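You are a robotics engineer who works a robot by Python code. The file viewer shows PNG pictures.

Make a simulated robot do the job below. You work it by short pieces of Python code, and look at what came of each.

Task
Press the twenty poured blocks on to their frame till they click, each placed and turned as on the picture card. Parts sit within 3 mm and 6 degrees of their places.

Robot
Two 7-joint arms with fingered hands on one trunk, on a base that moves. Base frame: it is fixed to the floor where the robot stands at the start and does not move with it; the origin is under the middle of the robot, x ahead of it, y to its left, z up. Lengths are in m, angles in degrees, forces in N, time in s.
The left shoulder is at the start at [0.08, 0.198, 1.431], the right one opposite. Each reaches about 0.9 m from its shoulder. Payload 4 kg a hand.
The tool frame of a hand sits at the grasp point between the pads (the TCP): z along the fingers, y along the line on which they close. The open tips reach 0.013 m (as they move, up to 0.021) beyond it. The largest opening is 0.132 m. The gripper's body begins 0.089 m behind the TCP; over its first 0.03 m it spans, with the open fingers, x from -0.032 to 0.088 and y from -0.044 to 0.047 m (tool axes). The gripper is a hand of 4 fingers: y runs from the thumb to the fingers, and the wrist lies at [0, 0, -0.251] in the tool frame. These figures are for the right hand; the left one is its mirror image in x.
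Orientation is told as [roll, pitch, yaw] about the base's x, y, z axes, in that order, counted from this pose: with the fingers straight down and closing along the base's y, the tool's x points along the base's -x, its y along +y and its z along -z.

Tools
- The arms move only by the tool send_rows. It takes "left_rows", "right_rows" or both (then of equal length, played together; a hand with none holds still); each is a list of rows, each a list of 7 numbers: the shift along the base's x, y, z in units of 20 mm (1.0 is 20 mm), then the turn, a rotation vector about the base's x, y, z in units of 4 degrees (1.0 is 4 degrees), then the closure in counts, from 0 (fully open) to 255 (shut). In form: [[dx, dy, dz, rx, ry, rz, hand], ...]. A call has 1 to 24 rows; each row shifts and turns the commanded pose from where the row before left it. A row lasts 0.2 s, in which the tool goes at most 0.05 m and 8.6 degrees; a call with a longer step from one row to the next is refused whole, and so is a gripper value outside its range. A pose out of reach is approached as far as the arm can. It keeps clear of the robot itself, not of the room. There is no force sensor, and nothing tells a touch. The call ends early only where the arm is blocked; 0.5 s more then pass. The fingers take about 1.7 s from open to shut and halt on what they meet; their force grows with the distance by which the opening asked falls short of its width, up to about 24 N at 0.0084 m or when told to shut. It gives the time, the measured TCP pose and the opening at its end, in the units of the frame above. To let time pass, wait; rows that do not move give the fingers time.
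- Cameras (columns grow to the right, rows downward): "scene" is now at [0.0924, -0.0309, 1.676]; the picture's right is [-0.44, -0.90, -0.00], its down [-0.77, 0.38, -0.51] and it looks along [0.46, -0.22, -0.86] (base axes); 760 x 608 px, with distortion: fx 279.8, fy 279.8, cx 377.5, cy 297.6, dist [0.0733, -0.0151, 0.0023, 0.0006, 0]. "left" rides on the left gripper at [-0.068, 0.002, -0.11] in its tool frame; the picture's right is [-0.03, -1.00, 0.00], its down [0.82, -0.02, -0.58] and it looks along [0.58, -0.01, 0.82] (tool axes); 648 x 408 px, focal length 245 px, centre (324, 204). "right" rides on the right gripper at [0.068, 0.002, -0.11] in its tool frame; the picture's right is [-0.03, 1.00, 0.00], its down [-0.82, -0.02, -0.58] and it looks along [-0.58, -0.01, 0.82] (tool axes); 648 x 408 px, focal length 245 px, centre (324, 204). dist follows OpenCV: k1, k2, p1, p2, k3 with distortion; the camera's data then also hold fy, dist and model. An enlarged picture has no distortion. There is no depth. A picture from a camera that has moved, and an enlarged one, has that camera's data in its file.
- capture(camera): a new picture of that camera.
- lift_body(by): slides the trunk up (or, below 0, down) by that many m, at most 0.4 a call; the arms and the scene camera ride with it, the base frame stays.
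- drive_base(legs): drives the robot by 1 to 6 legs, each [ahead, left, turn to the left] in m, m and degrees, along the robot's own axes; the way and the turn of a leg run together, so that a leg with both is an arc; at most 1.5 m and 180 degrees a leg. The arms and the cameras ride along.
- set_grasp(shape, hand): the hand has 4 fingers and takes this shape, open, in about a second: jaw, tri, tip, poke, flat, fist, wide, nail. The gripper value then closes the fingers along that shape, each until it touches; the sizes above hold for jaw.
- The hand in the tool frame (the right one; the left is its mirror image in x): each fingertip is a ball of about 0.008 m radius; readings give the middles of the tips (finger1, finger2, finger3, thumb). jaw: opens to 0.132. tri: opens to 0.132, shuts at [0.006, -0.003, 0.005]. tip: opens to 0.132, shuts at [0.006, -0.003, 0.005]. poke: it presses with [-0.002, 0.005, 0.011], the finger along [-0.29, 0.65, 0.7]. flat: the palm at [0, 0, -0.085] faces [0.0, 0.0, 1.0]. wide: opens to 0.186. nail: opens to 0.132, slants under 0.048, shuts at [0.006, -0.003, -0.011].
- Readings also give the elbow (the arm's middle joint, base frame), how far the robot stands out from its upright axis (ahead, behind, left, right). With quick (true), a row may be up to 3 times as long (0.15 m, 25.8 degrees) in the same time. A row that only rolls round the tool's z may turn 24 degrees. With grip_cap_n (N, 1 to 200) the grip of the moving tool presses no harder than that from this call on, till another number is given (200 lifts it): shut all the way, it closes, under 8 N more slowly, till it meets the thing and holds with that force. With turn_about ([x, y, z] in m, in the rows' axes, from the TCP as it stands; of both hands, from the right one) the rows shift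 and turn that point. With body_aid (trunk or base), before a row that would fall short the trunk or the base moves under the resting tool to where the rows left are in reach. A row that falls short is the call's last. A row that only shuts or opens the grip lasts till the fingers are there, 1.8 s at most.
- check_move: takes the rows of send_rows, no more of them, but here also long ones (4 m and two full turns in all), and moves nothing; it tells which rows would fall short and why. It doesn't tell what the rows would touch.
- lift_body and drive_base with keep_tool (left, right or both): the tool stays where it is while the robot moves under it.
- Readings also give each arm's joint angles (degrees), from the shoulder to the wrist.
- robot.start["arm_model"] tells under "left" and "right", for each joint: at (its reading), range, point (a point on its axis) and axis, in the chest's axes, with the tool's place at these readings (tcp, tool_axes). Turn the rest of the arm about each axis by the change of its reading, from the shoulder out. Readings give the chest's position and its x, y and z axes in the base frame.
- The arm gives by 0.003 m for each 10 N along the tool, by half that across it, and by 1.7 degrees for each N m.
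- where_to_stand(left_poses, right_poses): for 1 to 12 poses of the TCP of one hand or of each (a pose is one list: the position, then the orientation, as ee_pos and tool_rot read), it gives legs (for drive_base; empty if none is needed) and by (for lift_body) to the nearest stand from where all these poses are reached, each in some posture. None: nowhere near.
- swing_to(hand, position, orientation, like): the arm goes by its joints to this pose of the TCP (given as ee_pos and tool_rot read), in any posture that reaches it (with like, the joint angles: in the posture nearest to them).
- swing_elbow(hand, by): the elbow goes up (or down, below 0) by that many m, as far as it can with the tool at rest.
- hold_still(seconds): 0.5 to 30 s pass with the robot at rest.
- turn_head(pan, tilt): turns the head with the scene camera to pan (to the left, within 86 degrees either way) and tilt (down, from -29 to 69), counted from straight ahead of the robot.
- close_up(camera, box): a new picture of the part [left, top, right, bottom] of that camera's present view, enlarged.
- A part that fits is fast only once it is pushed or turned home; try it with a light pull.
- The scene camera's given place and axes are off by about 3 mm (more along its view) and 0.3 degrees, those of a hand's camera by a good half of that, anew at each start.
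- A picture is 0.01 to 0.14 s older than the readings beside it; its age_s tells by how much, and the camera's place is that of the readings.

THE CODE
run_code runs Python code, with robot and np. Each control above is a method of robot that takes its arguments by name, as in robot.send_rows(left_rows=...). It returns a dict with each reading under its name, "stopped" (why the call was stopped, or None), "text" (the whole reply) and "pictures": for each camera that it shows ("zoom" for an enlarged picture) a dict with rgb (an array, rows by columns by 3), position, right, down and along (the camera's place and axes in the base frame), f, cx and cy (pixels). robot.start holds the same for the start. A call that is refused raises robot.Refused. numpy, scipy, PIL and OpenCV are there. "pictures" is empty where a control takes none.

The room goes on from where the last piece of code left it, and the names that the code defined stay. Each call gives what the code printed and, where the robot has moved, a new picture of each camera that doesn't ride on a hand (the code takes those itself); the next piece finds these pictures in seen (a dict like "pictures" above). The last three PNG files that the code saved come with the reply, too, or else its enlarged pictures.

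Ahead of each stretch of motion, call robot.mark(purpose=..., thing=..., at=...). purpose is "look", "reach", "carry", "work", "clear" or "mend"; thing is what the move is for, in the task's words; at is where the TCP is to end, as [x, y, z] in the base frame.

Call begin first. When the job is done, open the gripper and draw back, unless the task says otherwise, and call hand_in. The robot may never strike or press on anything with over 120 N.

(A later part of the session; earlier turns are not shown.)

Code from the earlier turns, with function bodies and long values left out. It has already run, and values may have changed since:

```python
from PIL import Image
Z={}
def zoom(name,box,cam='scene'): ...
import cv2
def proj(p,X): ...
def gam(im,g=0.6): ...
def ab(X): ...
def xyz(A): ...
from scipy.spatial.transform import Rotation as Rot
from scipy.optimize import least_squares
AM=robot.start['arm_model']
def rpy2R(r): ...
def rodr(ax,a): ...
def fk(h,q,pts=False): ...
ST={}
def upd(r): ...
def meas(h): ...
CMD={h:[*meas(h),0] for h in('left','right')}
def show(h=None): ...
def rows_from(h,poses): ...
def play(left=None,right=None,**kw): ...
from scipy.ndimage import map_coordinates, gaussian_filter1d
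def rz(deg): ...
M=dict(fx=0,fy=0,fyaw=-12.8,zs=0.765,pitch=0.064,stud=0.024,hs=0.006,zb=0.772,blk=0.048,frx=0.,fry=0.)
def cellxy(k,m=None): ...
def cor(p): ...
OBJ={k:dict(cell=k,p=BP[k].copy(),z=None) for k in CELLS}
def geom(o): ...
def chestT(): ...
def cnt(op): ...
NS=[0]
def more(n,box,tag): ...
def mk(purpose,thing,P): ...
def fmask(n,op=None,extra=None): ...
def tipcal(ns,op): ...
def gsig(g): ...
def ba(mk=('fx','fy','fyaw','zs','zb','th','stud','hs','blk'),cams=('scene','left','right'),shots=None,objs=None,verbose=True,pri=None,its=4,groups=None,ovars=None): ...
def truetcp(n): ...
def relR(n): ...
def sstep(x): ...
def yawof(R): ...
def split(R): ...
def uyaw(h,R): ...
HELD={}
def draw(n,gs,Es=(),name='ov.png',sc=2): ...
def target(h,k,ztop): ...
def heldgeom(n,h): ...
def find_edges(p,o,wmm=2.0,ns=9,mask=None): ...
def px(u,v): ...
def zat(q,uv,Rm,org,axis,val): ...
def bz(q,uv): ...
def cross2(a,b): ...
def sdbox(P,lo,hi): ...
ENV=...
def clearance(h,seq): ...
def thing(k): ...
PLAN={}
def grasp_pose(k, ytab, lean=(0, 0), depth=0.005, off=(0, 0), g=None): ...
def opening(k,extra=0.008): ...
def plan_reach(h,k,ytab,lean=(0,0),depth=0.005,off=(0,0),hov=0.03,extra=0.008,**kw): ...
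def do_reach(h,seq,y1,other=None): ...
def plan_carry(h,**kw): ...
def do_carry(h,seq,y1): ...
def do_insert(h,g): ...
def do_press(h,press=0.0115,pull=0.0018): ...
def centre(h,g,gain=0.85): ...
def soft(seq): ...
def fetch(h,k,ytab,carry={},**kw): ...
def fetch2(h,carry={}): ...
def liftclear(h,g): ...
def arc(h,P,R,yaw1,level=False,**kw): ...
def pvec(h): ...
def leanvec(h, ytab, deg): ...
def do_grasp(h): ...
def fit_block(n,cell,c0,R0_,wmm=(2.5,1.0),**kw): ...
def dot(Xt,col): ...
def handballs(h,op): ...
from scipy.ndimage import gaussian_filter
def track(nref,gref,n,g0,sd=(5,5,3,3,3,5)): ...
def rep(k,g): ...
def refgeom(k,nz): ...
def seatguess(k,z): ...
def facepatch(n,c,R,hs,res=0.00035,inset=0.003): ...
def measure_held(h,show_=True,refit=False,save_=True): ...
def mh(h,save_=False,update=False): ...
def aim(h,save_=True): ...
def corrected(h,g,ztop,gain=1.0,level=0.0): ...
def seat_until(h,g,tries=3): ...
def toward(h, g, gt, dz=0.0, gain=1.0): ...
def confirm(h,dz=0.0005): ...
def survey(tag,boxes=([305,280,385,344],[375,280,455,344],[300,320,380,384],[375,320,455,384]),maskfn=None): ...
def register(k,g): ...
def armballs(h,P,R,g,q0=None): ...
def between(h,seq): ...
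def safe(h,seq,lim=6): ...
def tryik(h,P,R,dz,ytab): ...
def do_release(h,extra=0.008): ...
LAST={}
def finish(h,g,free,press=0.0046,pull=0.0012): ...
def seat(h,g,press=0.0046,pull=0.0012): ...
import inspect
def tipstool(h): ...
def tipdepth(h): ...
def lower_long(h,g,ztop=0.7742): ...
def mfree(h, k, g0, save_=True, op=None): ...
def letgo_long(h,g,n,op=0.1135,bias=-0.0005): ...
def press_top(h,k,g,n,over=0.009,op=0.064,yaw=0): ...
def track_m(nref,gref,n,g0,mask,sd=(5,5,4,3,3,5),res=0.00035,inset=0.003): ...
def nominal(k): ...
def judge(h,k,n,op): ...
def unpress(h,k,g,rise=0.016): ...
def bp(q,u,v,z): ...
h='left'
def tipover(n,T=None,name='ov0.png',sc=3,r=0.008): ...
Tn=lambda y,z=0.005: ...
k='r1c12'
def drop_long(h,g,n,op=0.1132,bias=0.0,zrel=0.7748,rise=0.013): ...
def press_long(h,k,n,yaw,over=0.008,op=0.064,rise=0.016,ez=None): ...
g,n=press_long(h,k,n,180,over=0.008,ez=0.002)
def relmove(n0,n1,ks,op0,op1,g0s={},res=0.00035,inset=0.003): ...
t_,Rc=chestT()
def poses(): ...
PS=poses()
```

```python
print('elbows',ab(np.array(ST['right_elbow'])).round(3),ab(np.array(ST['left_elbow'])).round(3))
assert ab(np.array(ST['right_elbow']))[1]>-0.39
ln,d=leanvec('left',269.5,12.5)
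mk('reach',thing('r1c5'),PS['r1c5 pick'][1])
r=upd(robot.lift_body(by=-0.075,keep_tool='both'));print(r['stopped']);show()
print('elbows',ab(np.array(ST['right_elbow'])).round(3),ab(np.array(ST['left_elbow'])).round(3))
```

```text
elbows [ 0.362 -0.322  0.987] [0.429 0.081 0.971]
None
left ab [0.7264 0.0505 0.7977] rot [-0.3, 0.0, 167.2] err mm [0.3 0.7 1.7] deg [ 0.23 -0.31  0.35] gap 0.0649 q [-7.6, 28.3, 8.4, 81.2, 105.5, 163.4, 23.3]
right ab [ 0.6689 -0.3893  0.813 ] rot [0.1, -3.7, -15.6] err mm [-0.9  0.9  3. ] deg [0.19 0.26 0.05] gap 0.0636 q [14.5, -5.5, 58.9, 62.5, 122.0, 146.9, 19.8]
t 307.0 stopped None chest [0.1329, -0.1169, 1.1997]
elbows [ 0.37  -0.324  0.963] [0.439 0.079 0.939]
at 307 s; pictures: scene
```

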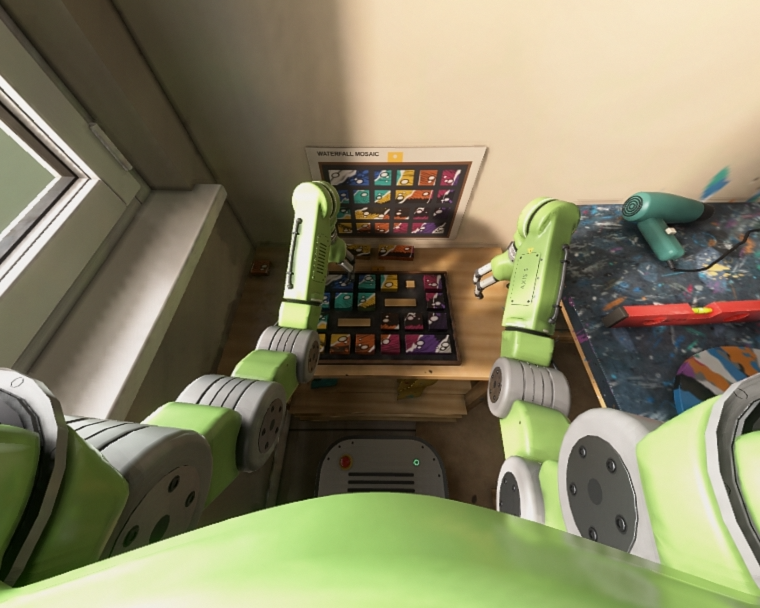

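```python
h='left';print(r['text'][-600:])
_,Pp,Rp,_=PS['r1c5 pick'];_,Pq,Rq,_=PS['r1c5 place']
seq,y1=plan_reach(h,'r1c5',269.5,lean=ln,depth=0.0045,off=d*0.002,tl=(0,0.55),up0=0.0,h0=0.012,h1=0.02,hov=0.026,rot=(0.0,0.8),via=xyz([0.0,0,0]))
print([ (ab(s[0]).round(3).tolist(),round(s[2])) for s in seq])
def armclear(h,seq):
    q=None;out={}
    for s in seq:
        B,rb,q=armballs(h,*s,q0=q);X=ab(B)
        for nm,(lo,hi) in ENV.items():
            dd=sdbox(X,lo,hi)-rb
            if dd.min()<out.get(nm,(9,))[0]: out[nm]=(dd.min(),int(dd.argmin()))
    return {k:(round(v[0]*1000),v[1]) for k,v in out.items() if v[0]<0.04},q.round()
print(armclear(h,seq+[(Pp,Rp,147)]))
sub=seq[2::3]+[(Pp,Rp,147),(Pp+[0,0,0.04],Rp,147),((Pp+Pq)/2+[0,0,0.045],Rp,147),(Pq+[0,0,0.04],Rq,147),(Pq+[0,0,0.012],Rq,147),(Pq,Rq,147),(Pq-[0,0,0.005],Rq,147)]
print(robot.check_move(left_rows=rows_from(h,sub))['text'])
```

```text
ght_shape: jaw
right_fingertips: [[0.0177, 0.0386, 0.0049], [-0.0181, 0.0402, 0.0054], [-0.0174, -0.0399, 0.0062], [0.0191, -0.0397, 0.0051]]
right_joint angles: [14.5, -5.5, 58.9, 62.5, 122.0, 146.9, 19.8]
right_elbow: [0.2894, -0.3975, 0.9629]
right hand out of reach, approached as far as the arm can: row 1
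trunk travel left (down, up): [-0.609, 0.231]
robot x, y, heading: [0.1289, -0.125, -12.6]
stands out: [0.631, 0.275, 0.283, 0.369]
chest position: [0.1329, -0.1169, 1.1997]
chest axes: [[0.976, -0.2177, -0.002], [0.2177, 0.976, -0.0067], [0.0034, 0.0061, 1.0]]
head pan, tilt: [0.1, 58.0]
r1c5 rows 14 clear {'sill': 4} zmax 0.803 reach True
[([0.729, 0.062, 0.8], 131), ([0.734, 0.08, 0.802], 134), ([0.739, 0.096, 0.802], 137), ([0.743, 0.111, 0.803], 139), ([0.747, 0.125, 0.803], 141), ([0.751, 0.139, 0.802], 143), ([0.754, 0.153, 0.802], 145), ([0.758, 0.167, 0.802], 147), ([0.762, 0.183, 0.801], 147), ([0.767, 0.199, 0.8], 147), ([0.772, 0.217, 0.799], 147), ([0.779, 0.243, 0.796], 147), ([0.786, 0.269, 0.79], 147), ([0.789, 0.279, 0.783], 147)]
({'left wall': (36, 4), 'sill': (4, 18)}, array([ 11.,  48.,  -8.,  62., 125., 122., 124.]))
every row is in reach
left fingertips at the last pose, as now bent (base frame): [[0.704, -0.358, 0.752], [0.711, -0.323, 0.76], [0.632, -0.306, 0.761], [0.625, -0.341, 0.752]]
at 307 s; pictures: scene
```

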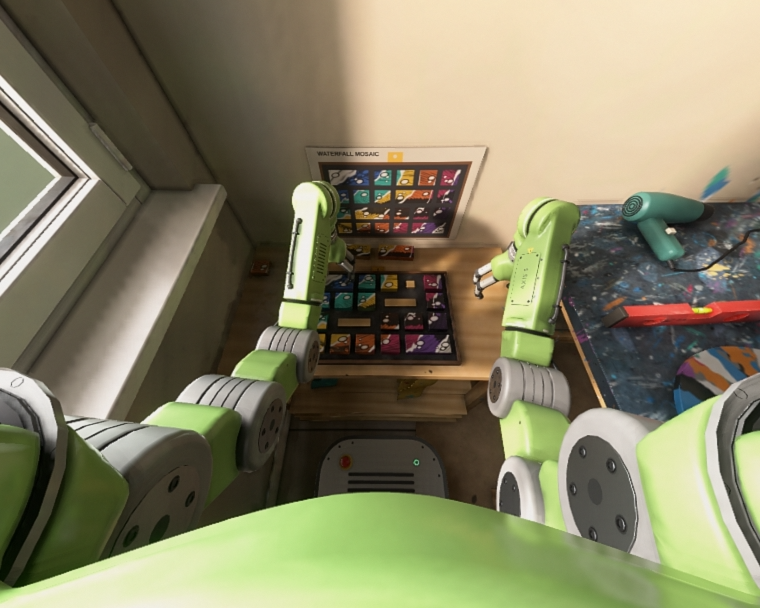

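```python
src=inspect.getsource(do_grasp).replace('def do_grasp(h):','def do_grasp_diag(h):').replace('min(1,s*2.2)','s')
exec(src)
P,R,y=grasp_pose('r1c5',269.5,ln,0.0045,d*0.002)
Ph=P+xyz([0,-0.014,0.026])
seq,y1=arc(h,Ph,R,y,g=cnt(0.056),tl=(0,0.55),up0=0.0,h0=0.012,h1=0.012,rot=(0.0,0.85))
print(armclear(h,seq),armclear(h,[(Ph+(P-Ph)*s,R,147) for s in (0.3,0.6,1)]))
safe(h,seq);do_reach(h,soft(seq),y1)
print(aim(h));show(h);print('elbow',ab(np.array(ST['left_elbow'])).round(3))
zoom('ov1',[170,150,330,310])
```

```text
({'sill': (18, 18)}, array([ 10.,  47.,  -6.,  65., 120., 130., 119.])) ({'left wall': (36, 4), 'sill': (8, 19)}, array([ 11.,  47.,  -6.,  60., 125., 122., 124.]))
other arm 284
l182 r1c5 refs 1 grp [ 0.4 -1.4  0.4] block shift [-0.03  0.04 -0.01 -0.18] inl 0.99 of 75 tcp-cmd [-0.4 -0.3  1.1] yaw err 0.62
True
left ab [0.7889 0.2649 0.7856] rot [-0.2, 12.7, -102.7] err mm [0.3 0.1 2.1] deg [0.24 0.16 0.59] gap 0.0555 q [9.6, 48.2, -8.4, 66.5, 119.2, 130.6, 119.4]
t 311.1 stopped None chest [0.1333, -0.1165, 1.1997]
elbow [0.487 0.148 0.983]
at 311 s; pictures: scene, ov0.png, ov1.png
```

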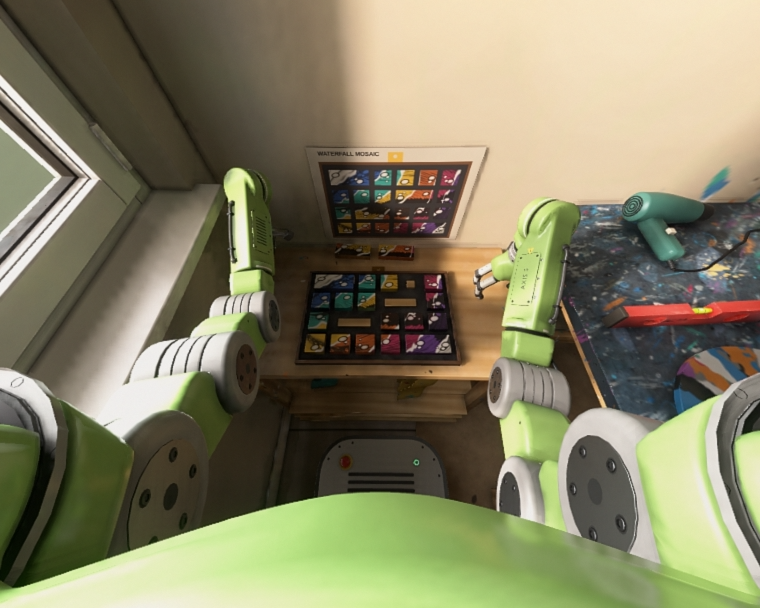

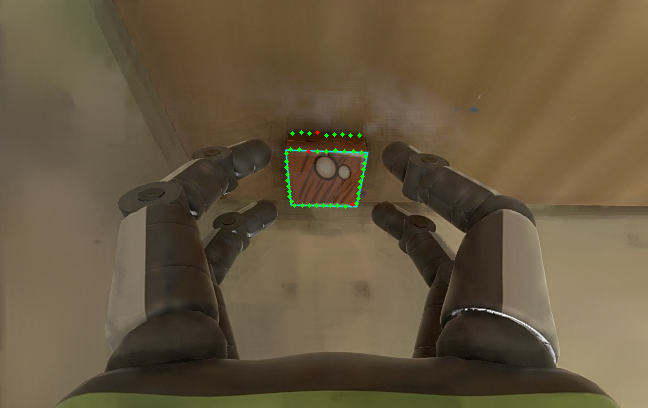

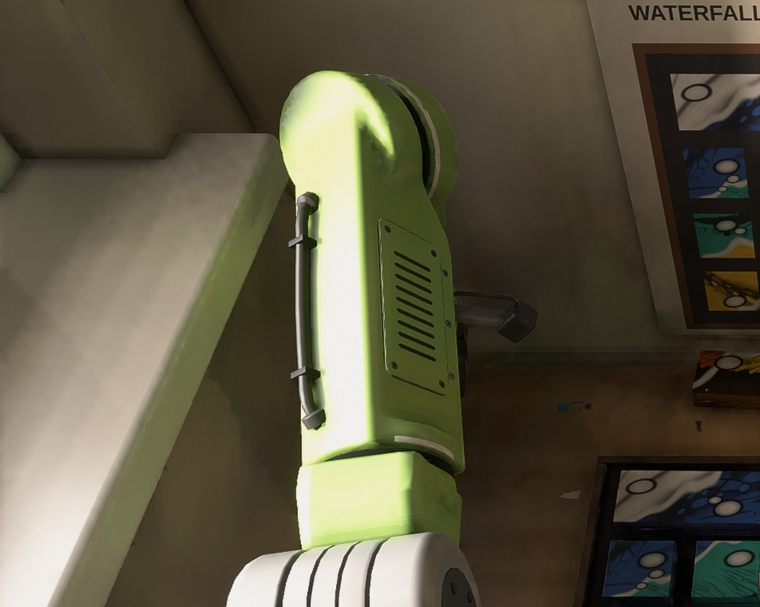

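```python
z=Z['ov1'];z['cam']='scene';z['grp']='sx';q=cor(z)
t_,Rc=chestT();qj=np.array(ST['left_joint angles']);T_,R_,J=fk('left',qj,True);J=J@Rc.T+t_
m=AM['left'];Racc=np.eye(3);axes=[]
for i in range(7):
    ax=np.array(m['axis'][i]);ax/=np.linalg.norm(ax);axes.append(Rc@Racc@ax);Racc=Racc@rodr(ax,np.radians(qj[i]-m['at'][i]))
p,R=meas('left');Wc=p-R[:,2]*0.251;print('wrist',ab(Wc).round(3),'J6 pt',ab(J[5]).round(3),'J6 axis',ab(axes[5]).round(2),'J5 axis',ab(axes[4]).round(2),'cam',ab(q['position']).round(3))
im=cv2.resize(gam(z['rgb'],0.7),None,fx=2,fy=2,interpolation=cv2.INTER_CUBIC)
def pl3(Pts,col,closed=False): cv2.polylines(im,[((proj(q,np.array(Pts))+.5)*2*16).astype(np.int32)],closed,col,1,cv2.LINE_AA,4)
u=axes[5]*np.sign(ab(axes[5])[1]);e1=axes[4];e2=np.cross(u,e1);an=np.linspace(0,2*np.pi,40)
for s,rr,col in((0.0,0.045,(0,255,255)),(0.052,0.035,(255,0,0)),(-0.052,0.04,(0,0,255))): pl3(Wc+u*s+rr*(np.cos(an)[:,None]*e1+np.sin(an)[:,None]*e2),col)
pl3([Wc-u*0.07,Wc+u*0.07],(255,255,0))
for zz in(0.985,1.02): pl3([xyz([0.5,0.287,zz]),xyz([0.83,0.287,zz]),xyz([0.83,0.345,zz])],(255,0,255))
Image.fromarray(im[:1000,:1200]).save('ov2.png')
```

```text
wrist [0.79 0.21 1.03] J6 pt [0.789 0.21  1.03 ] J6 axis [-0.75  0.3   0.58] J5 axis [-0.95 -0.17 -0.28] cam [ 0.255 -0.08   1.44 ]
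at 311 s; pictures: ov2.png
```

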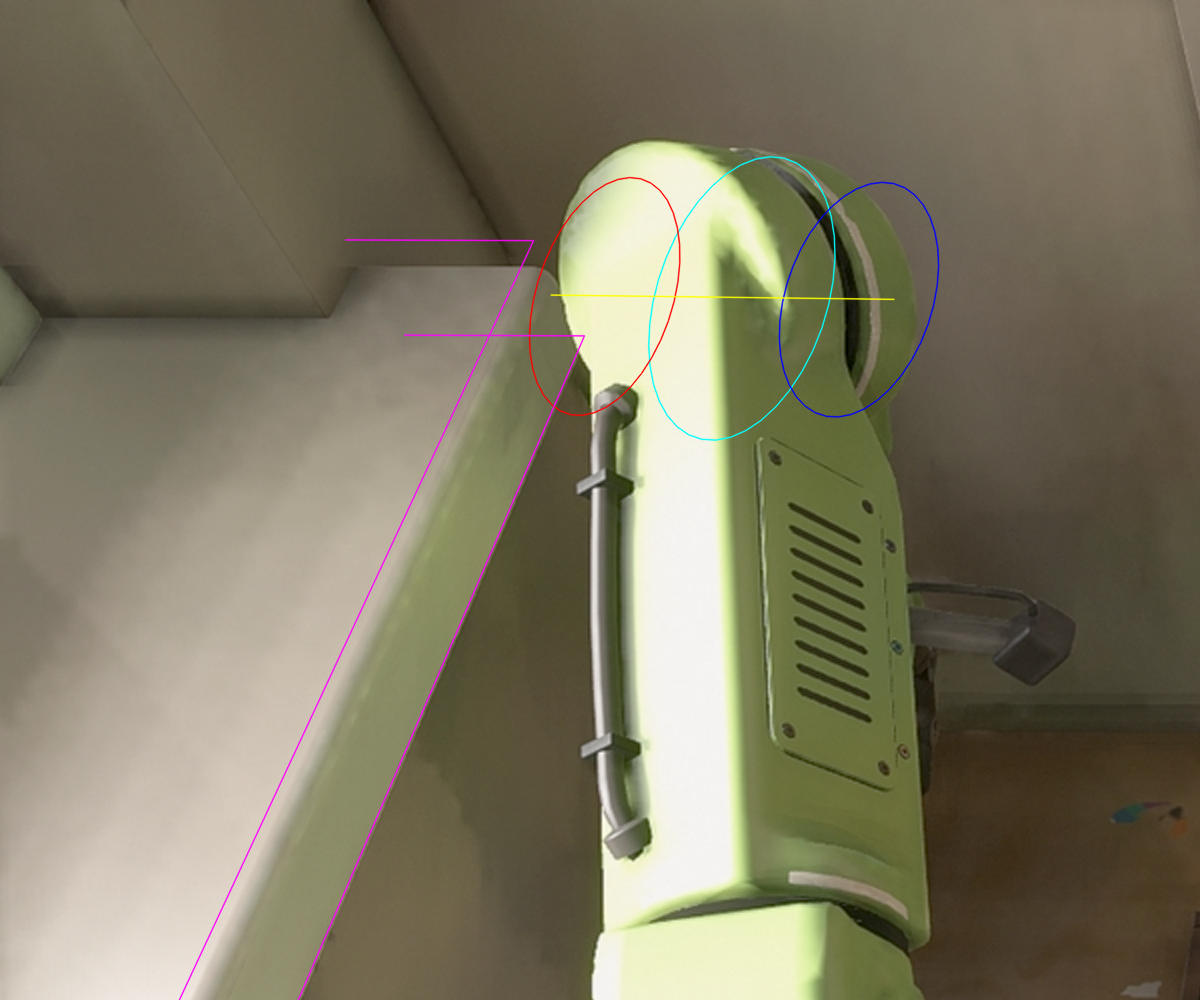

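```python
def ray(q,u,v):
    d=q['along']+q['right']*(u-q['cx'])/q['f']+q['down']*(v-q['cy'])/q['f'];return d/np.linalg.norm(d)
for u_,v_ in((560,260),(572,205),(600,165),(650,141),(567,320),(590,370),(916,310)):
    d_=ray(q,u_/2,v_/2);w_=Wc-q['position'];X=q['position']+d_*(w_@d_);print((u_,v_),'r %.3f'%np.linalg.norm(X-Wc),ab(X).round(3))
# forearm's left outline (with its cable) against the forearm axis
for u_,v_ in((577,488),(580,750),(595,950)):
    d_=ray(q,u_/2,v_/2);A=np.stack([d_,-axes[4]],1);s=np.linalg.lstsq(A,Wc-q['position'],rcond=None)[0];X=q['position']+d_*s[0];print((u_,v_),'r %.3f'%np.linalg.norm(X-Wc-axes[4]*s[1]),ab(X).round(3))
pl=PLAN[h];print('grasp wrist',ab(pl['Ptrue']-pl['Rtrue'][:,2]*0.251).round(4))
```

```text
(560, 260) r 0.046 [0.779 0.25  1.05 ]
(572, 205) r 0.046 [0.79  0.245 1.06 ]
(600, 165) r 0.046 [0.799 0.237 1.067]
(650, 141) r 0.044 [0.807 0.224 1.068]
(567, 320) r 0.046 [0.769 0.251 1.038]
(590, 370) r 0.047 [0.762 0.247 1.026]
(916, 310) r 0.049 [0.801 0.164 1.018]
(577, 488) r 0.043 [0.712 0.236 1.027]
(580, 750) r 0.044 [0.637 0.224 1.006]
(595, 950) r 0.041 [0.584 0.212 0.989]
grasp wrist [0.7881 0.2244 1.0025]
at 311 s; pictures: none, as the robot has not moved
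```

```python
pl['P'][:2]=pl['Ptrue'][:2]+(pl['P']-pl['Ptrue'])[:2]*0.7
do_grasp_diag(h);print(tipdepth(h))
seq,y1=plan_carry(h,level=True,up0=0.012,h0=0.045,d0=xyz([0,-0.35,0.937]),h1=0.02)
print([ (ab(s[0]).round(3).tolist()) for s in seq]);print(armclear(h,seq))
safe(h,seq)
```

```text
gap 0.0423 read-cmd [0.3 1.  2.8]
l183 refs 0 in hand [3.4 1.3 1.3] moved by [ 1.2  0.2 -0.1  0. ] inl 0.90
[[ 28.9 -20.   -8.5]
 [ 28.4  14.8  -0.1]
 [-29.   15.4  -0.1]
 [-29.2 -21.5  -8.6]]
carry rows 14 yaw 270 -> 270 clear {'sill': 9} zmax 0.805 reach True
[[0.789, 0.275, 0.768], [0.787, 0.254, 0.78], [0.781, 0.215, 0.789], [0.776, 0.174, 0.795], [0.77, 0.133, 0.799], [0.764, 0.091, 0.801], [0.758, 0.05, 0.803], [0.752, 0.009, 0.804], [0.746, -0.033, 0.805], [0.74, -0.074, 0.804], [0.734, -0.116, 0.803], [0.728, -0.155, 0.799], [0.725, -0.177, 0.793], [0.725, -0.177, 0.781]]
({'sill': (9, 18)}, array([-35.,  59., -11.,  48., 122., 130., 166.]))
other arm 47
at 313 s; pictures: scene, ov0.png
```

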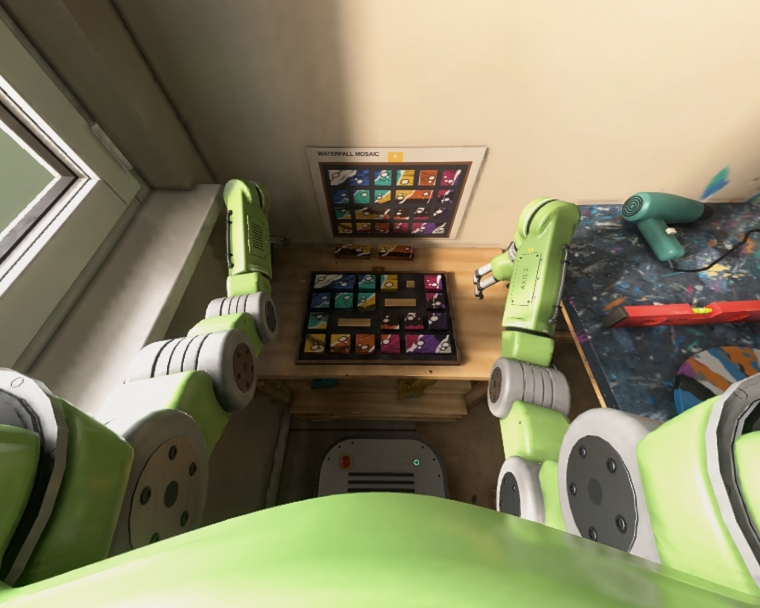

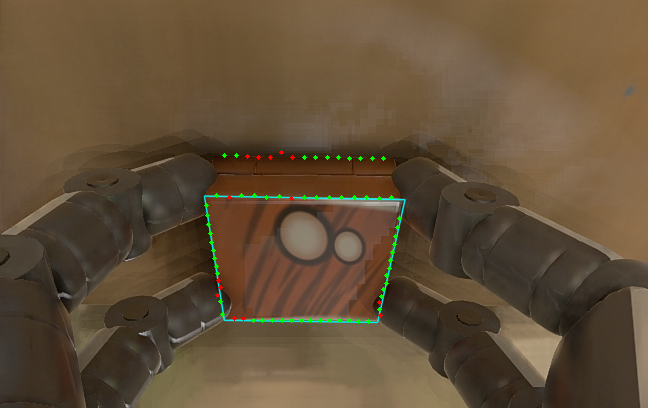

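```python
k='r1c5';do_carry(h,soft(seq),y1)
g,n=mh(h,save_=True,update=True);show(h);print(tipdepth(h))
```

```text
l184 refs 11 inl 0.95 match 0.96 tcp-cmd [-0.7 -0.6  0.6] ab [-1.03 -0.31] z 780.25 tilt(a,b axes) [ 0.37 -0.1 ] yaw 1.14 in hand [3.7 0.9 1.8]
left ab [ 0.724  -0.1766  0.7803] rot [-0.1, 12.8, -102.0] err mm [-0.6  0.7 -0.3] deg [0.31 0.01 0.82] gap 0.0431 q [-35.2, 59.0, -11.3, 48.8, 121.4, 131.0, 166.1]
t 317.6 stopped None chest [0.1332, -0.1178, 1.2012]
[[ 29.1 -20.7  -8.1]
 [ 28.7  13.7  -0. ]
 [-29.6  15.8   0.1]
 [-29.6 -20.4  -7.5]]
at 318 s; pictures: scene, ov1.png, ov2.png
```

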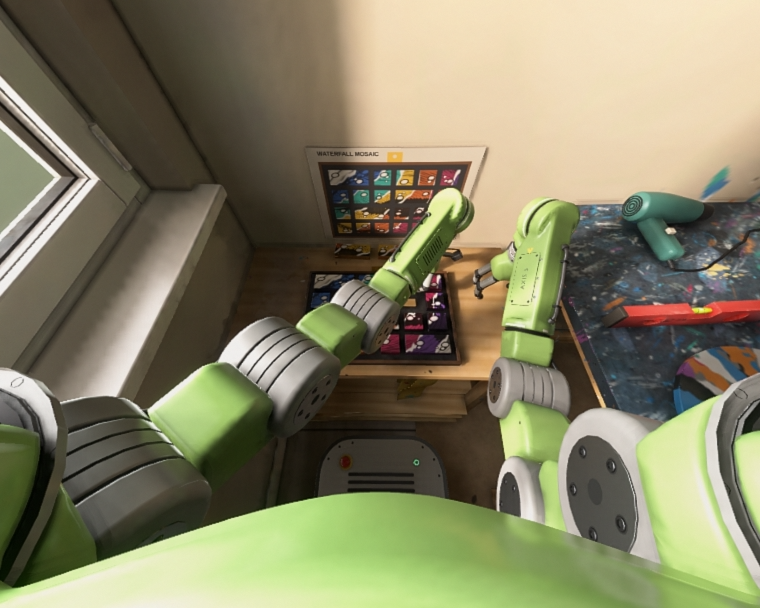

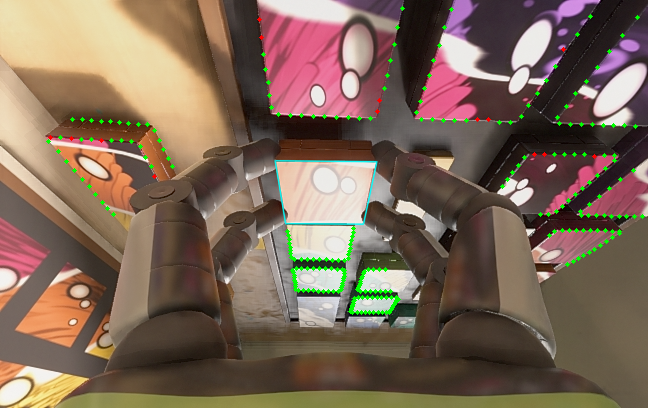

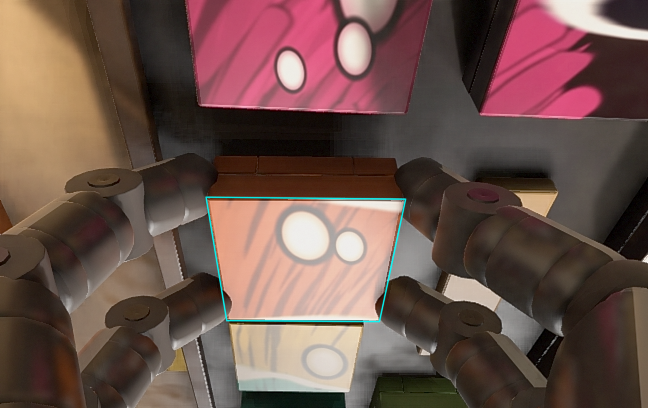

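```python
ok_=seat(h,g,press=0.005,pull=0.001);print(ok_);show(h)
```

```text
l185 refs 11 inl 0.96 match 0.96 tcp-cmd [-1.  -0.7  2.1] ab [-0.37 -0.26] z 771.20 tilt(a,b axes) [ 0.16 -0.27] yaw -0.05 in hand [3.7 0.9 1.7]
l186 refs 11 inl 0.95 match 0.96 tcp-cmd [-0.6 -1.6  3.7] ab [ 0.19 -0.79] z 769.84 tilt(a,b axes) [ 0.29 -0.11] yaw -0.04 in hand [3.7 0.7 1.5]
block at 769.84 (due 769.03), was 1.36 above
too high
False
left ab [ 0.7254 -0.1753  0.7701] rot [-0.4, 12.5, -103.3] err mm [-0.1  1.4  3.3] deg [0.37 0.07 0.47] gap 0.0436 q [-35.0, 59.8, -11.9, 46.1, 124.5, 126.8, 168.1]
t 320.4 stopped None chest [0.1329, -0.1175, 1.2011]
at 320 s; pictures: scene, 950_zoom.png, 954_zoom.png
```

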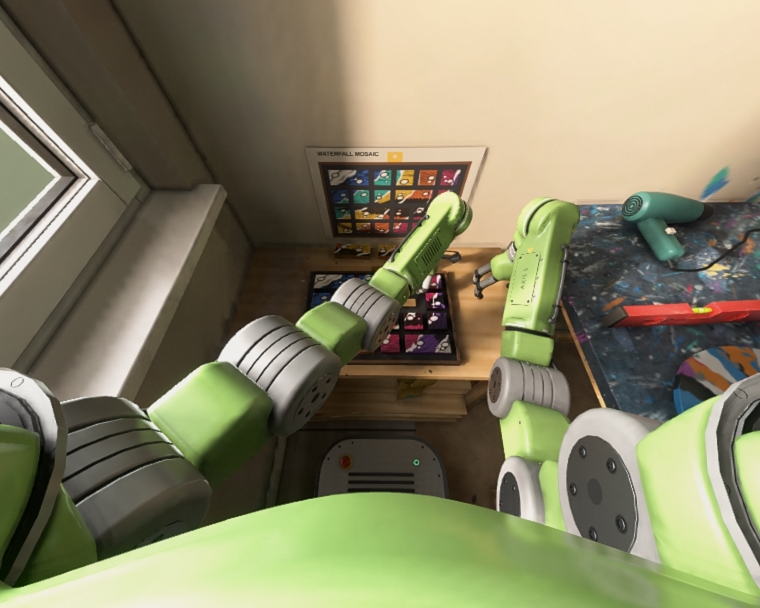

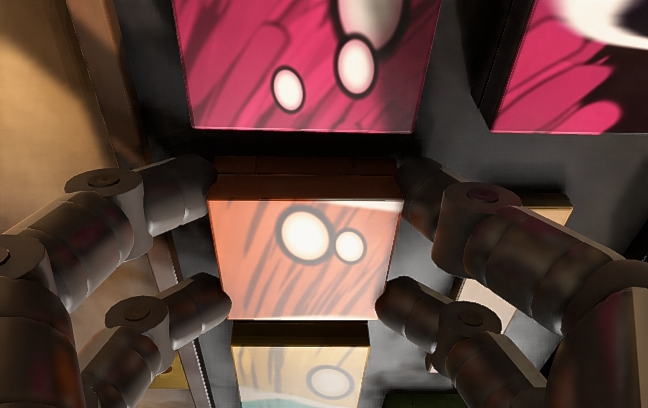

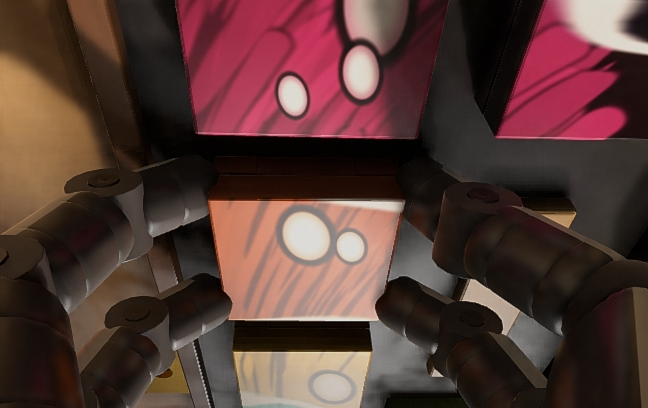

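```python
for n_ in('l185','l186'):
    g0=nominal(k);mask=fmask(n_+'z',0.043)
    g2,E,r,x=fit_block(n_+'z',k,g0[0],g0[1],tilt_sd=0.3,z_sd=2.0,wmm=(2.0,0.8));print(n_,'edges inl %.2f of %d'%(np.mean(np.abs(r)<1.5),len(r)),rep(k,g2))
draw('l186z',[g2],[(E,r)],'ov2.png',sc=2)
print(HELD[h]['dz'],OBJ['r1c5'],PLAN[h]['g'][0])
```

```text
l185 edges inl 0.95 of 58 ab [-0.41  2.5 ] z 768.87 tilt(a,b axes) [0.04 0.08] yaw 0.62
l186 edges inl 0.90 of 62 ab [0.2  1.62] z 767.84 tilt(a,b axes) [0.01 0.15] yaw 0.55
3.7271539231590323 {'cell': 'r1c5', 'p': array([  0.8315,   0.1   , 346.7566]), 'z': None} [0.8315 0.1001 0.7571]
at 320 s; pictures: ov2.png
```

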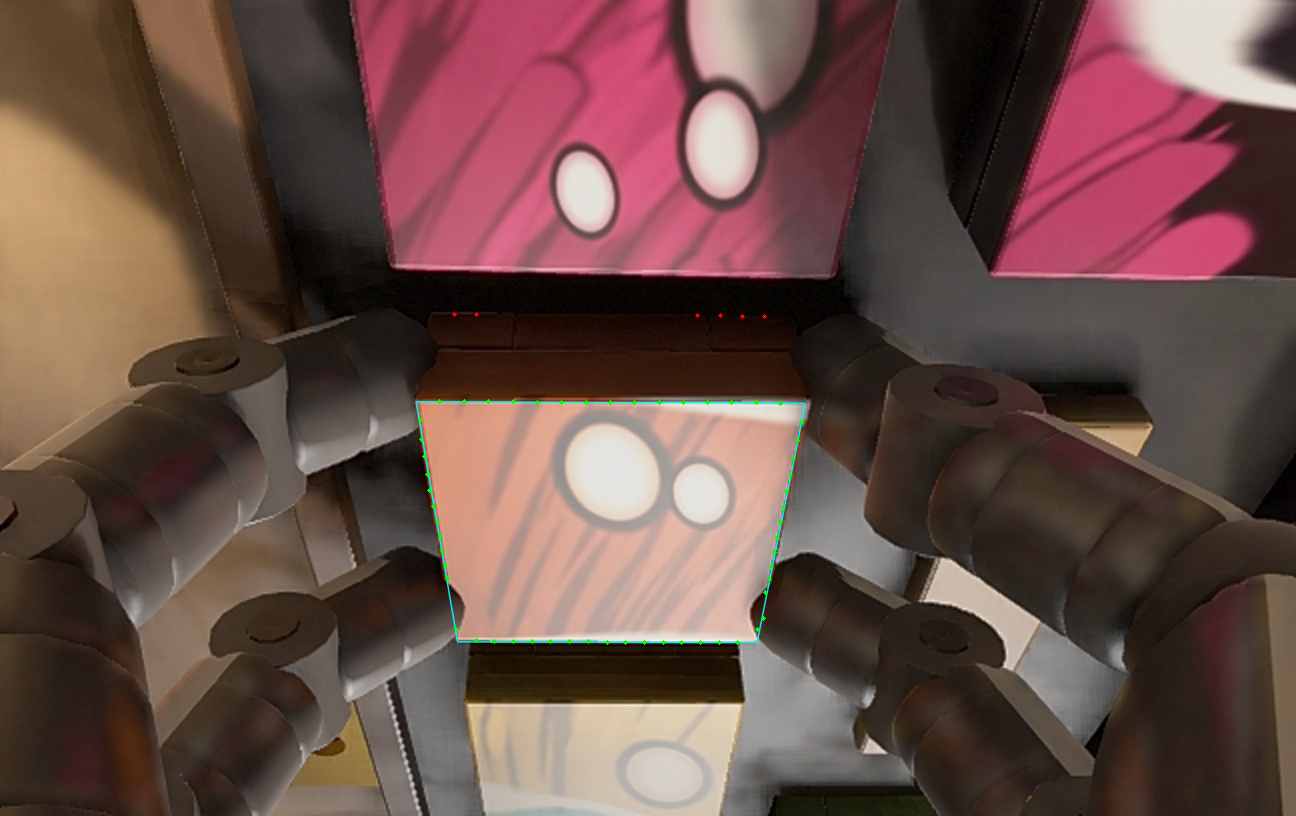

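```python
H=HELD[h];free=2.0;v=pvec(h);P,Rt,gg=CMD[h];up=(H['dz']-free)*1e-3+0.0011;g2=H['seat'];mk('work',thing(k),P+v*up)
play(**{h:[(P+v*up*s,Rt,gg) for s in (0.3,0.55,0.8,1.0)]})
g,n=mh(h,save_=True);lag=free-H['dz'];rise=(g[0][2]-g2[0][2])*1000;slid=np.linalg.norm((g[0]-g2[0])[:2])*1000
print('pull stretch %.2f rose %.2f slid %.2f'%(lag,rise,slid))
relmove('l186z',n+'z',['r1c5','r1c6','r1c4'],0.043,0.043)
```

```text
l187 refs 11 inl 0.95 match 0.95 tcp-cmd [-0.9 -1.1  1.2] ab [ 0.2  -0.75] z 769.81 tilt(a,b axes) [ 0.27 -0.11] yaw -0.05 in hand [3.5 1.1 1.8]
pull stretch 0.82 rose -0.03 slid 0.04
r1c5 moved ab z [ 0.01  0.02 -0.01] yaw -0.01 part 0.94 match 1.00
r1c6 moved ab z [ 0.01 -0.01  0.01] yaw 0.01 part 0.54 match 1.00
r1c4 moved ab z [ 0.01  0.02 -0.02] yaw 0.02 part 0.78 match 0.99
at 321 s; pictures: scene, ov1.png, ov2.png
```

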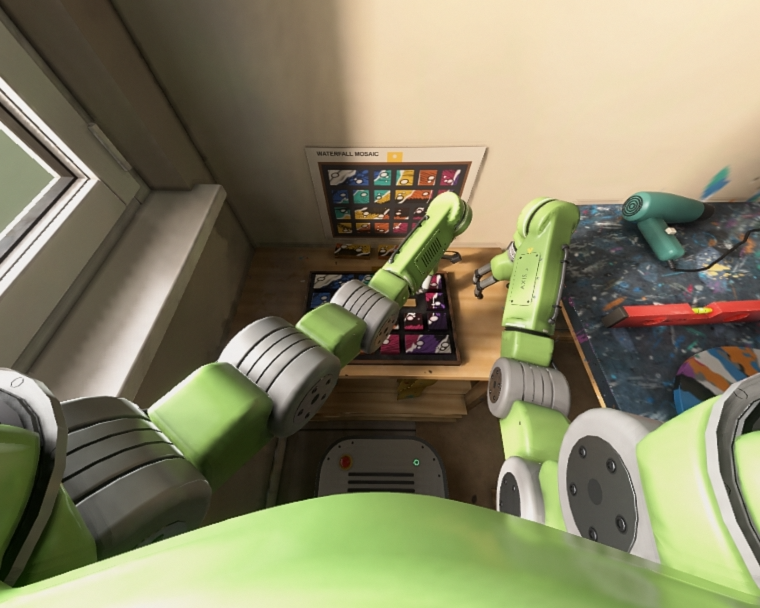

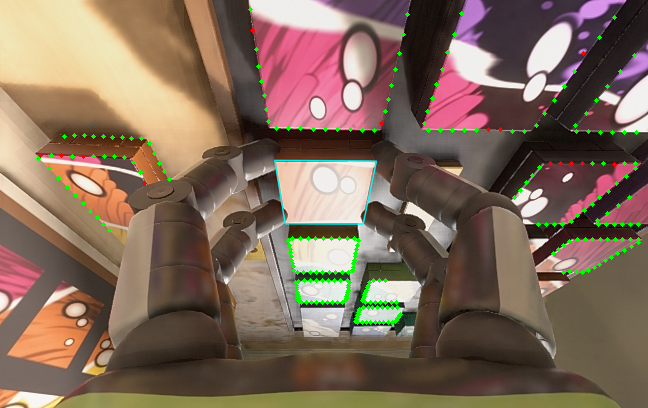

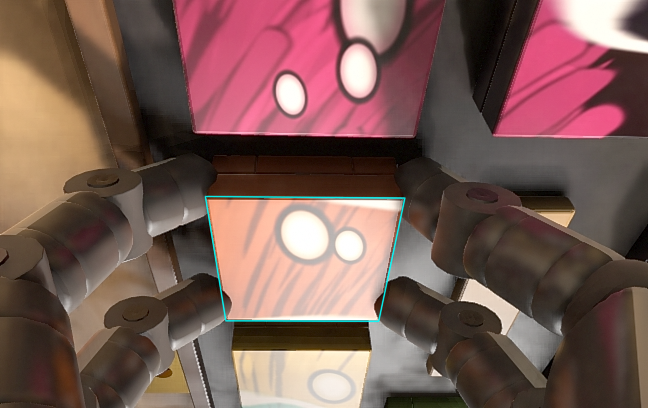

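```python
def width_at(n,k2,axis=0,lo=-0.018,hi=0.018,z=None,ns=25):
    # apparent half widths of a top face on the plane of seated tops; axis 0: along a, 1: along b
    q=cor(Z[n]);c=cellxy(k2)+[0,0,z or M['zseat']];Rf=rz(M['fyaw']);e=Rf[:,axis];t=Rf[:,1-axis];hw=nominal(k2)[2][axis];im=gaussian_filter(Z[n]['rgb'].astype(float),(0.8,0.8,0));out=[]
    s=np.arange(-1.6,1.6,0.02)*1e-3
    for sg in(1,-1):
        prof=[]
        for u in np.linspace(lo,hi,ns):
            uv=proj(q,c+t*u+e*sg*(hw+s)[:,None])
            if uv.min()<2 or uv[:,0].max()>im.shape[1]-3 or uv[:,1].max()>im.shape[0]-3: continue
            v=np.stack([map_coordinates(im[...,i],[uv[:,1],uv[:,0]],order=1) for i in range(3)],1);prof.append(np.linalg.norm(np.gradient(v,axis=0),axis=1))
        if len(prof)<5: out.append((np.nan,np.nan));continue
        pk=np.array([s[np.argmax(gaussian_filter(p_,3))] for p_ in prof]);out.append((np.median(pk)*1000,np.median(np.abs(pk-np.median(pk)))*1000))
    return out
n1=more('l187',[240,60,410,167],'l187a');n2=more('l187',[240,140,410,247],'l187b');n3=more('l187',[260,215,390,297],'l187c')
for nn,k2,lo,hi in((n1,'r1c6',0.005,0.021),(n2,'r1c5',-0.012,0.008),(n3,'r1c4',-0.018,0.018),('l187z','r1c6',0.005,0.021),('l187z','r1c5',-0.012,0.008),('l187z','r1c4',-0.018,0.018),(n3,'r1c3',-0.018,0.018)):
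    o=width_at(nn,k2,0,lo,hi);print(nn,k2,np.round(o,2).tolist(),'sum %.2f'%(o[0][0]+o[1][0]))
print(cor(Z[n1])['position'][2])
Image.fromarray(np.vstack([Z[n1]['rgb'],Z[n2]['rgb'],Z[n3]['rgb']])).save('ov0.png')
```

```text
l187a r1c6 [[-0.16, 0.02], [-0.24, 0.04]] sum -0.40
l187b r1c5 [[-0.34, 0.06], [-0.58, 0.04]] sum -0.92
l187c r1c4 [[-0.44, 0.02], [-0.56, 0.06]] sum -1.00
l187z r1c6 [[-0.08, 0.12], [-0.24, 0.08]] sum -0.32
l187z r1c5 [[-0.24, 0.16], [-0.58, 0.06]] sum -0.82
l187z r1c4 [[-0.4, 0.1], [-0.45, 0.11]] sum -0.85
l187c r1c3 [[-0.56, 0.04], [-0.52, 0.04]] sum -1.08
0.8618822352220038
at 321 s; pictures: ov0.png
```

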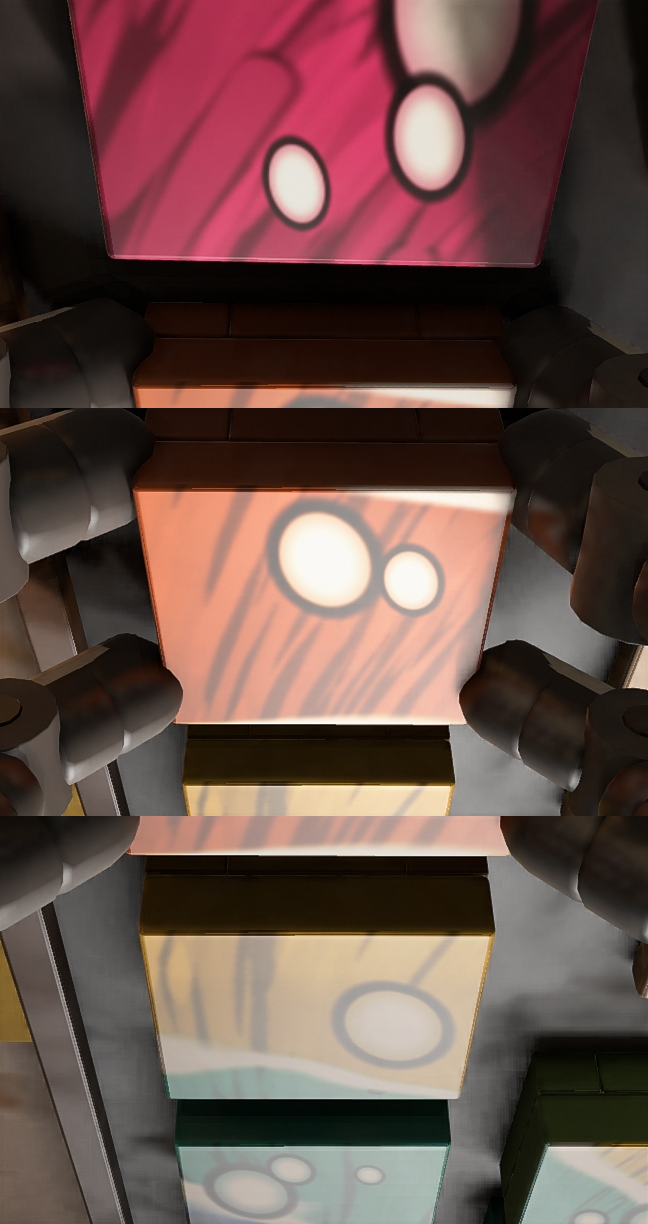

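```python
register(k,g);sp=do_release(h,extra=0.005)
relmove('l187z','l%dz'%(NS[0]+10),['r1c5','r1c6','r1c4'],0.043,0.053)
t_,Rc=chestT()
for deg in (4.5,5.5,6.5):
    ln,d=leanvec('left',176.3,deg)
    seq,y1=plan_reach(h,'r3c23',176.3,lean=ln,depth=0.0016,off=d*0.001,tl=(0.1,0.9),up0=0.02,h0=0.02,h1=0.02,gr=(0.3,0.9),hov=0.025)
    P,R,y=grasp_pose('r3c23',176.3,ln,0.0016,d*0.001);print(deg,[ '%.3f'%tryik(h,P,R,dz,176.3)[3] for dz in(0,-0.02,-0.04)])
print([ (ab(s[0]).round(3).tolist(),round(s[2])) for s in seq])
```

```text
l188 refs 11 inl 0.96 match 0.97 tcp-cmd [-1.6 -0.6  2.6] ab [ 0.19 -1.06] z 770.10 tilt(a,b axes) [-0.05  0.01] yaw 0.11 in hand [2.7 1.9 2.8]
let go: block moved [-0.06 -0.27  0.26] arm sprang up 1.46
r1c5 moved ab z [ 0.02 -0.03  0.  ] yaw 0.02 part 0.95 match 0.99
r1c6 moved ab z [ 0.01 -0.02  0.06] yaw 0.05 part 0.52 match 0.97
r1c4 moved ab z [-0.   -0.01 -0.01] yaw 0.04 part 0.79 match 0.99
r3c23 rows 15 clear {'back wall': 12} zmax 0.803 reach True
4.5 ['0.642', '0.637', '0.632']
r3c23 rows 15 clear {'back wall': 13} zmax 0.803 reach True
5.5 ['0.638', '0.633', '0.628']
r3c23 rows 15 clear {'back wall': 13} zmax 0.803 reach True
6.5 ['0.634', '0.629', '0.623']
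[([0.726, -0.177, 0.782], 153), ([0.734, -0.165, 0.797], 153), ([0.747, -0.148, 0.8], 153), ([0.757, -0.134, 0.802], 153), ([0.767, -0.121, 0.802], 150), ([0.775, -0.108, 0.803], 136), ([0.784, -0.096, 0.803], 121), ([0.793, -0.085, 0.802], 108), ([0.801, -0.073, 0.802], 94), ([0.81, -0.061, 0.801], 79), ([0.819, -0.049, 0.8], 64), ([0.828, -0.035, 0.799], 48), ([0.839, -0.02, 0.797], 31), ([0.851, -0.004, 0.792], 23), ([0.857, 0.004, 0.785], 23)]
at 323 s; pictures: scene, 967_zoom.png
```

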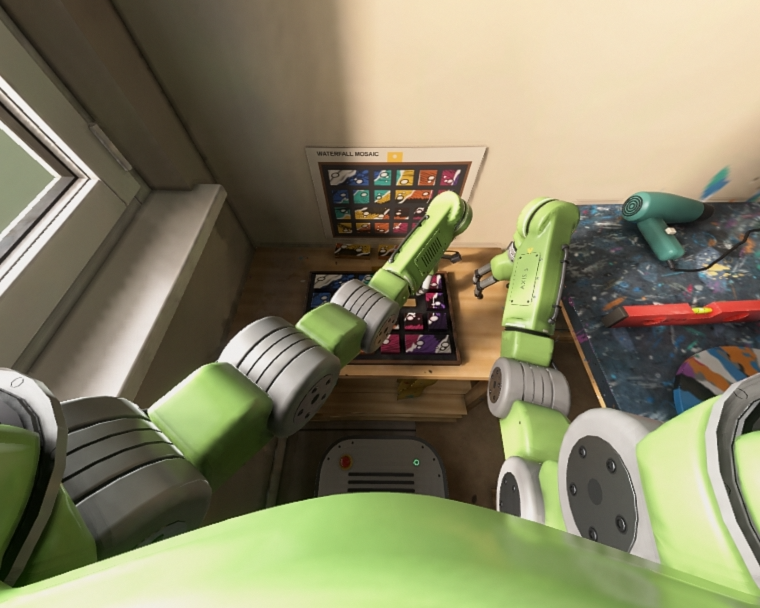

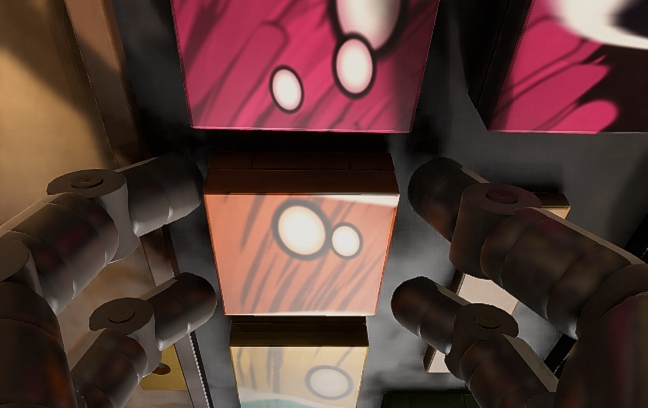

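```python
ln,d=leanvec('left',176.3,4.5)
seq,y1=plan_reach(h,'r3c23',176.3,lean=ln,depth=0.0016,off=d*0.001,tl=(0.1,0.9),up0=0.02,h0=0.02,h1=0.02,gr=(0.3,0.85),hov=0.025,d0=xyz([0.04,0,1.0]))
_,Pp,Rp,_=PS['r3c23 pick'];_,Pq,Rq,_=PS['r3c23 place']
sub=seq[2::4]+[(Pp,Rp,23),(Pp+[0,0,0.03],Rp,23)]
for s in np.linspace(0.15,1,7): sub.append((Pp+(Pq-Pp)*s+[0,0,0.04-0.018*s],rz(-176.3*max(0,(s-0.15)/0.85))@Rp,23))
Rl=rpy2R([0,0,M['fyaw']])
sub+=[(Pq,Rq,23),(Pq+[0,0,0.016],Rl,23),(Pq-[0,0,0.004],Rl,23),(Pq+[0,0,0.022],Rl,23)]
print(len(sub));print(robot.check_move(left_rows=rows_from(h,sub))['text'])
print(between(h,seq))
```

```text
r3c23 rows 15 clear {'back wall': 12} zmax 0.803 reach True
17
every row is in reach
left fingertips at the last pose, as now bent (base frame): [[0.605, -0.117, 0.797], [0.57, -0.109, 0.797], [0.556, -0.175, 0.798], [0.592, -0.183, 0.797]]
48
at 323 s; pictures: scene
```

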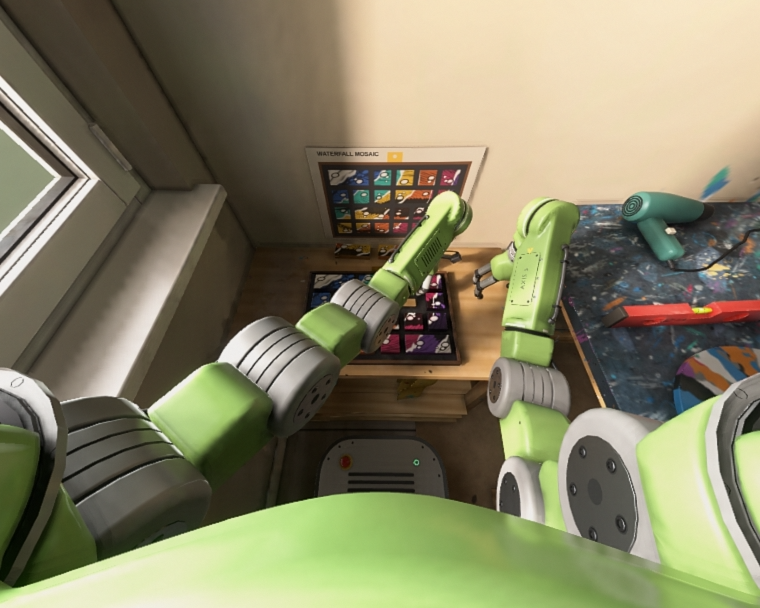

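```python
safe(h,seq);do_reach(h,soft(seq),y1)
print(aim(h));show(h)
pl=PLAN[h];P=pl['Ptrue'];R=pl['Rtrue']
print('tips ab',[ab(P+R@t).round(4).tolist() for t in Tn(0.068)])
for k2 in('r3c23','r2c45'):
    c,Rb,hs,_,_=geom(k2);print(k2,[ab(c+Rb@np.array([sx*hs[0],sy*hs[1],0]))[:2].round(4).tolist() for sx in(1,-1) for sy in(1,-1)])
```

```text
other arm 48
l189 r3c23 refs 2 grp [-0.2  0.9  0.8] block shift [-0.01 -0.   -0.   -0.01] inl 1.00 of 111 tcp-cmd [-2.   0.7  2.1] yaw err 0.71
True
left ab [0.8553 0.0033 0.787 ] rot [0.0, 4.8, 164.3] err mm [-1.9 -0.4  1.5] deg [-0.08 -0.29  0.74] gap 0.1198 q [-10.3, 60.8, -8.0, 42.7, 143.2, 110.5, 61.2]
t 327.2 stopped None chest [0.1339, -0.1175, 1.2006]
tips ab [[0.8711, -0.0649, 0.7569], [0.8797, 0.0708, 0.7569], [0.8353, -0.0626, 0.7541], [0.8439, 0.0731, 0.7541]]
r3c23 [[0.8313, -0.0501], [0.8383, 0.0612], [0.8787, -0.0531], [0.8858, 0.0582]]
r2c45 [[0.8809, -0.0798], [0.8754, -0.1912], [0.8334, -0.0774], [0.8279, -0.1888]]
at 327 s; pictures: scene, ov0.png
```

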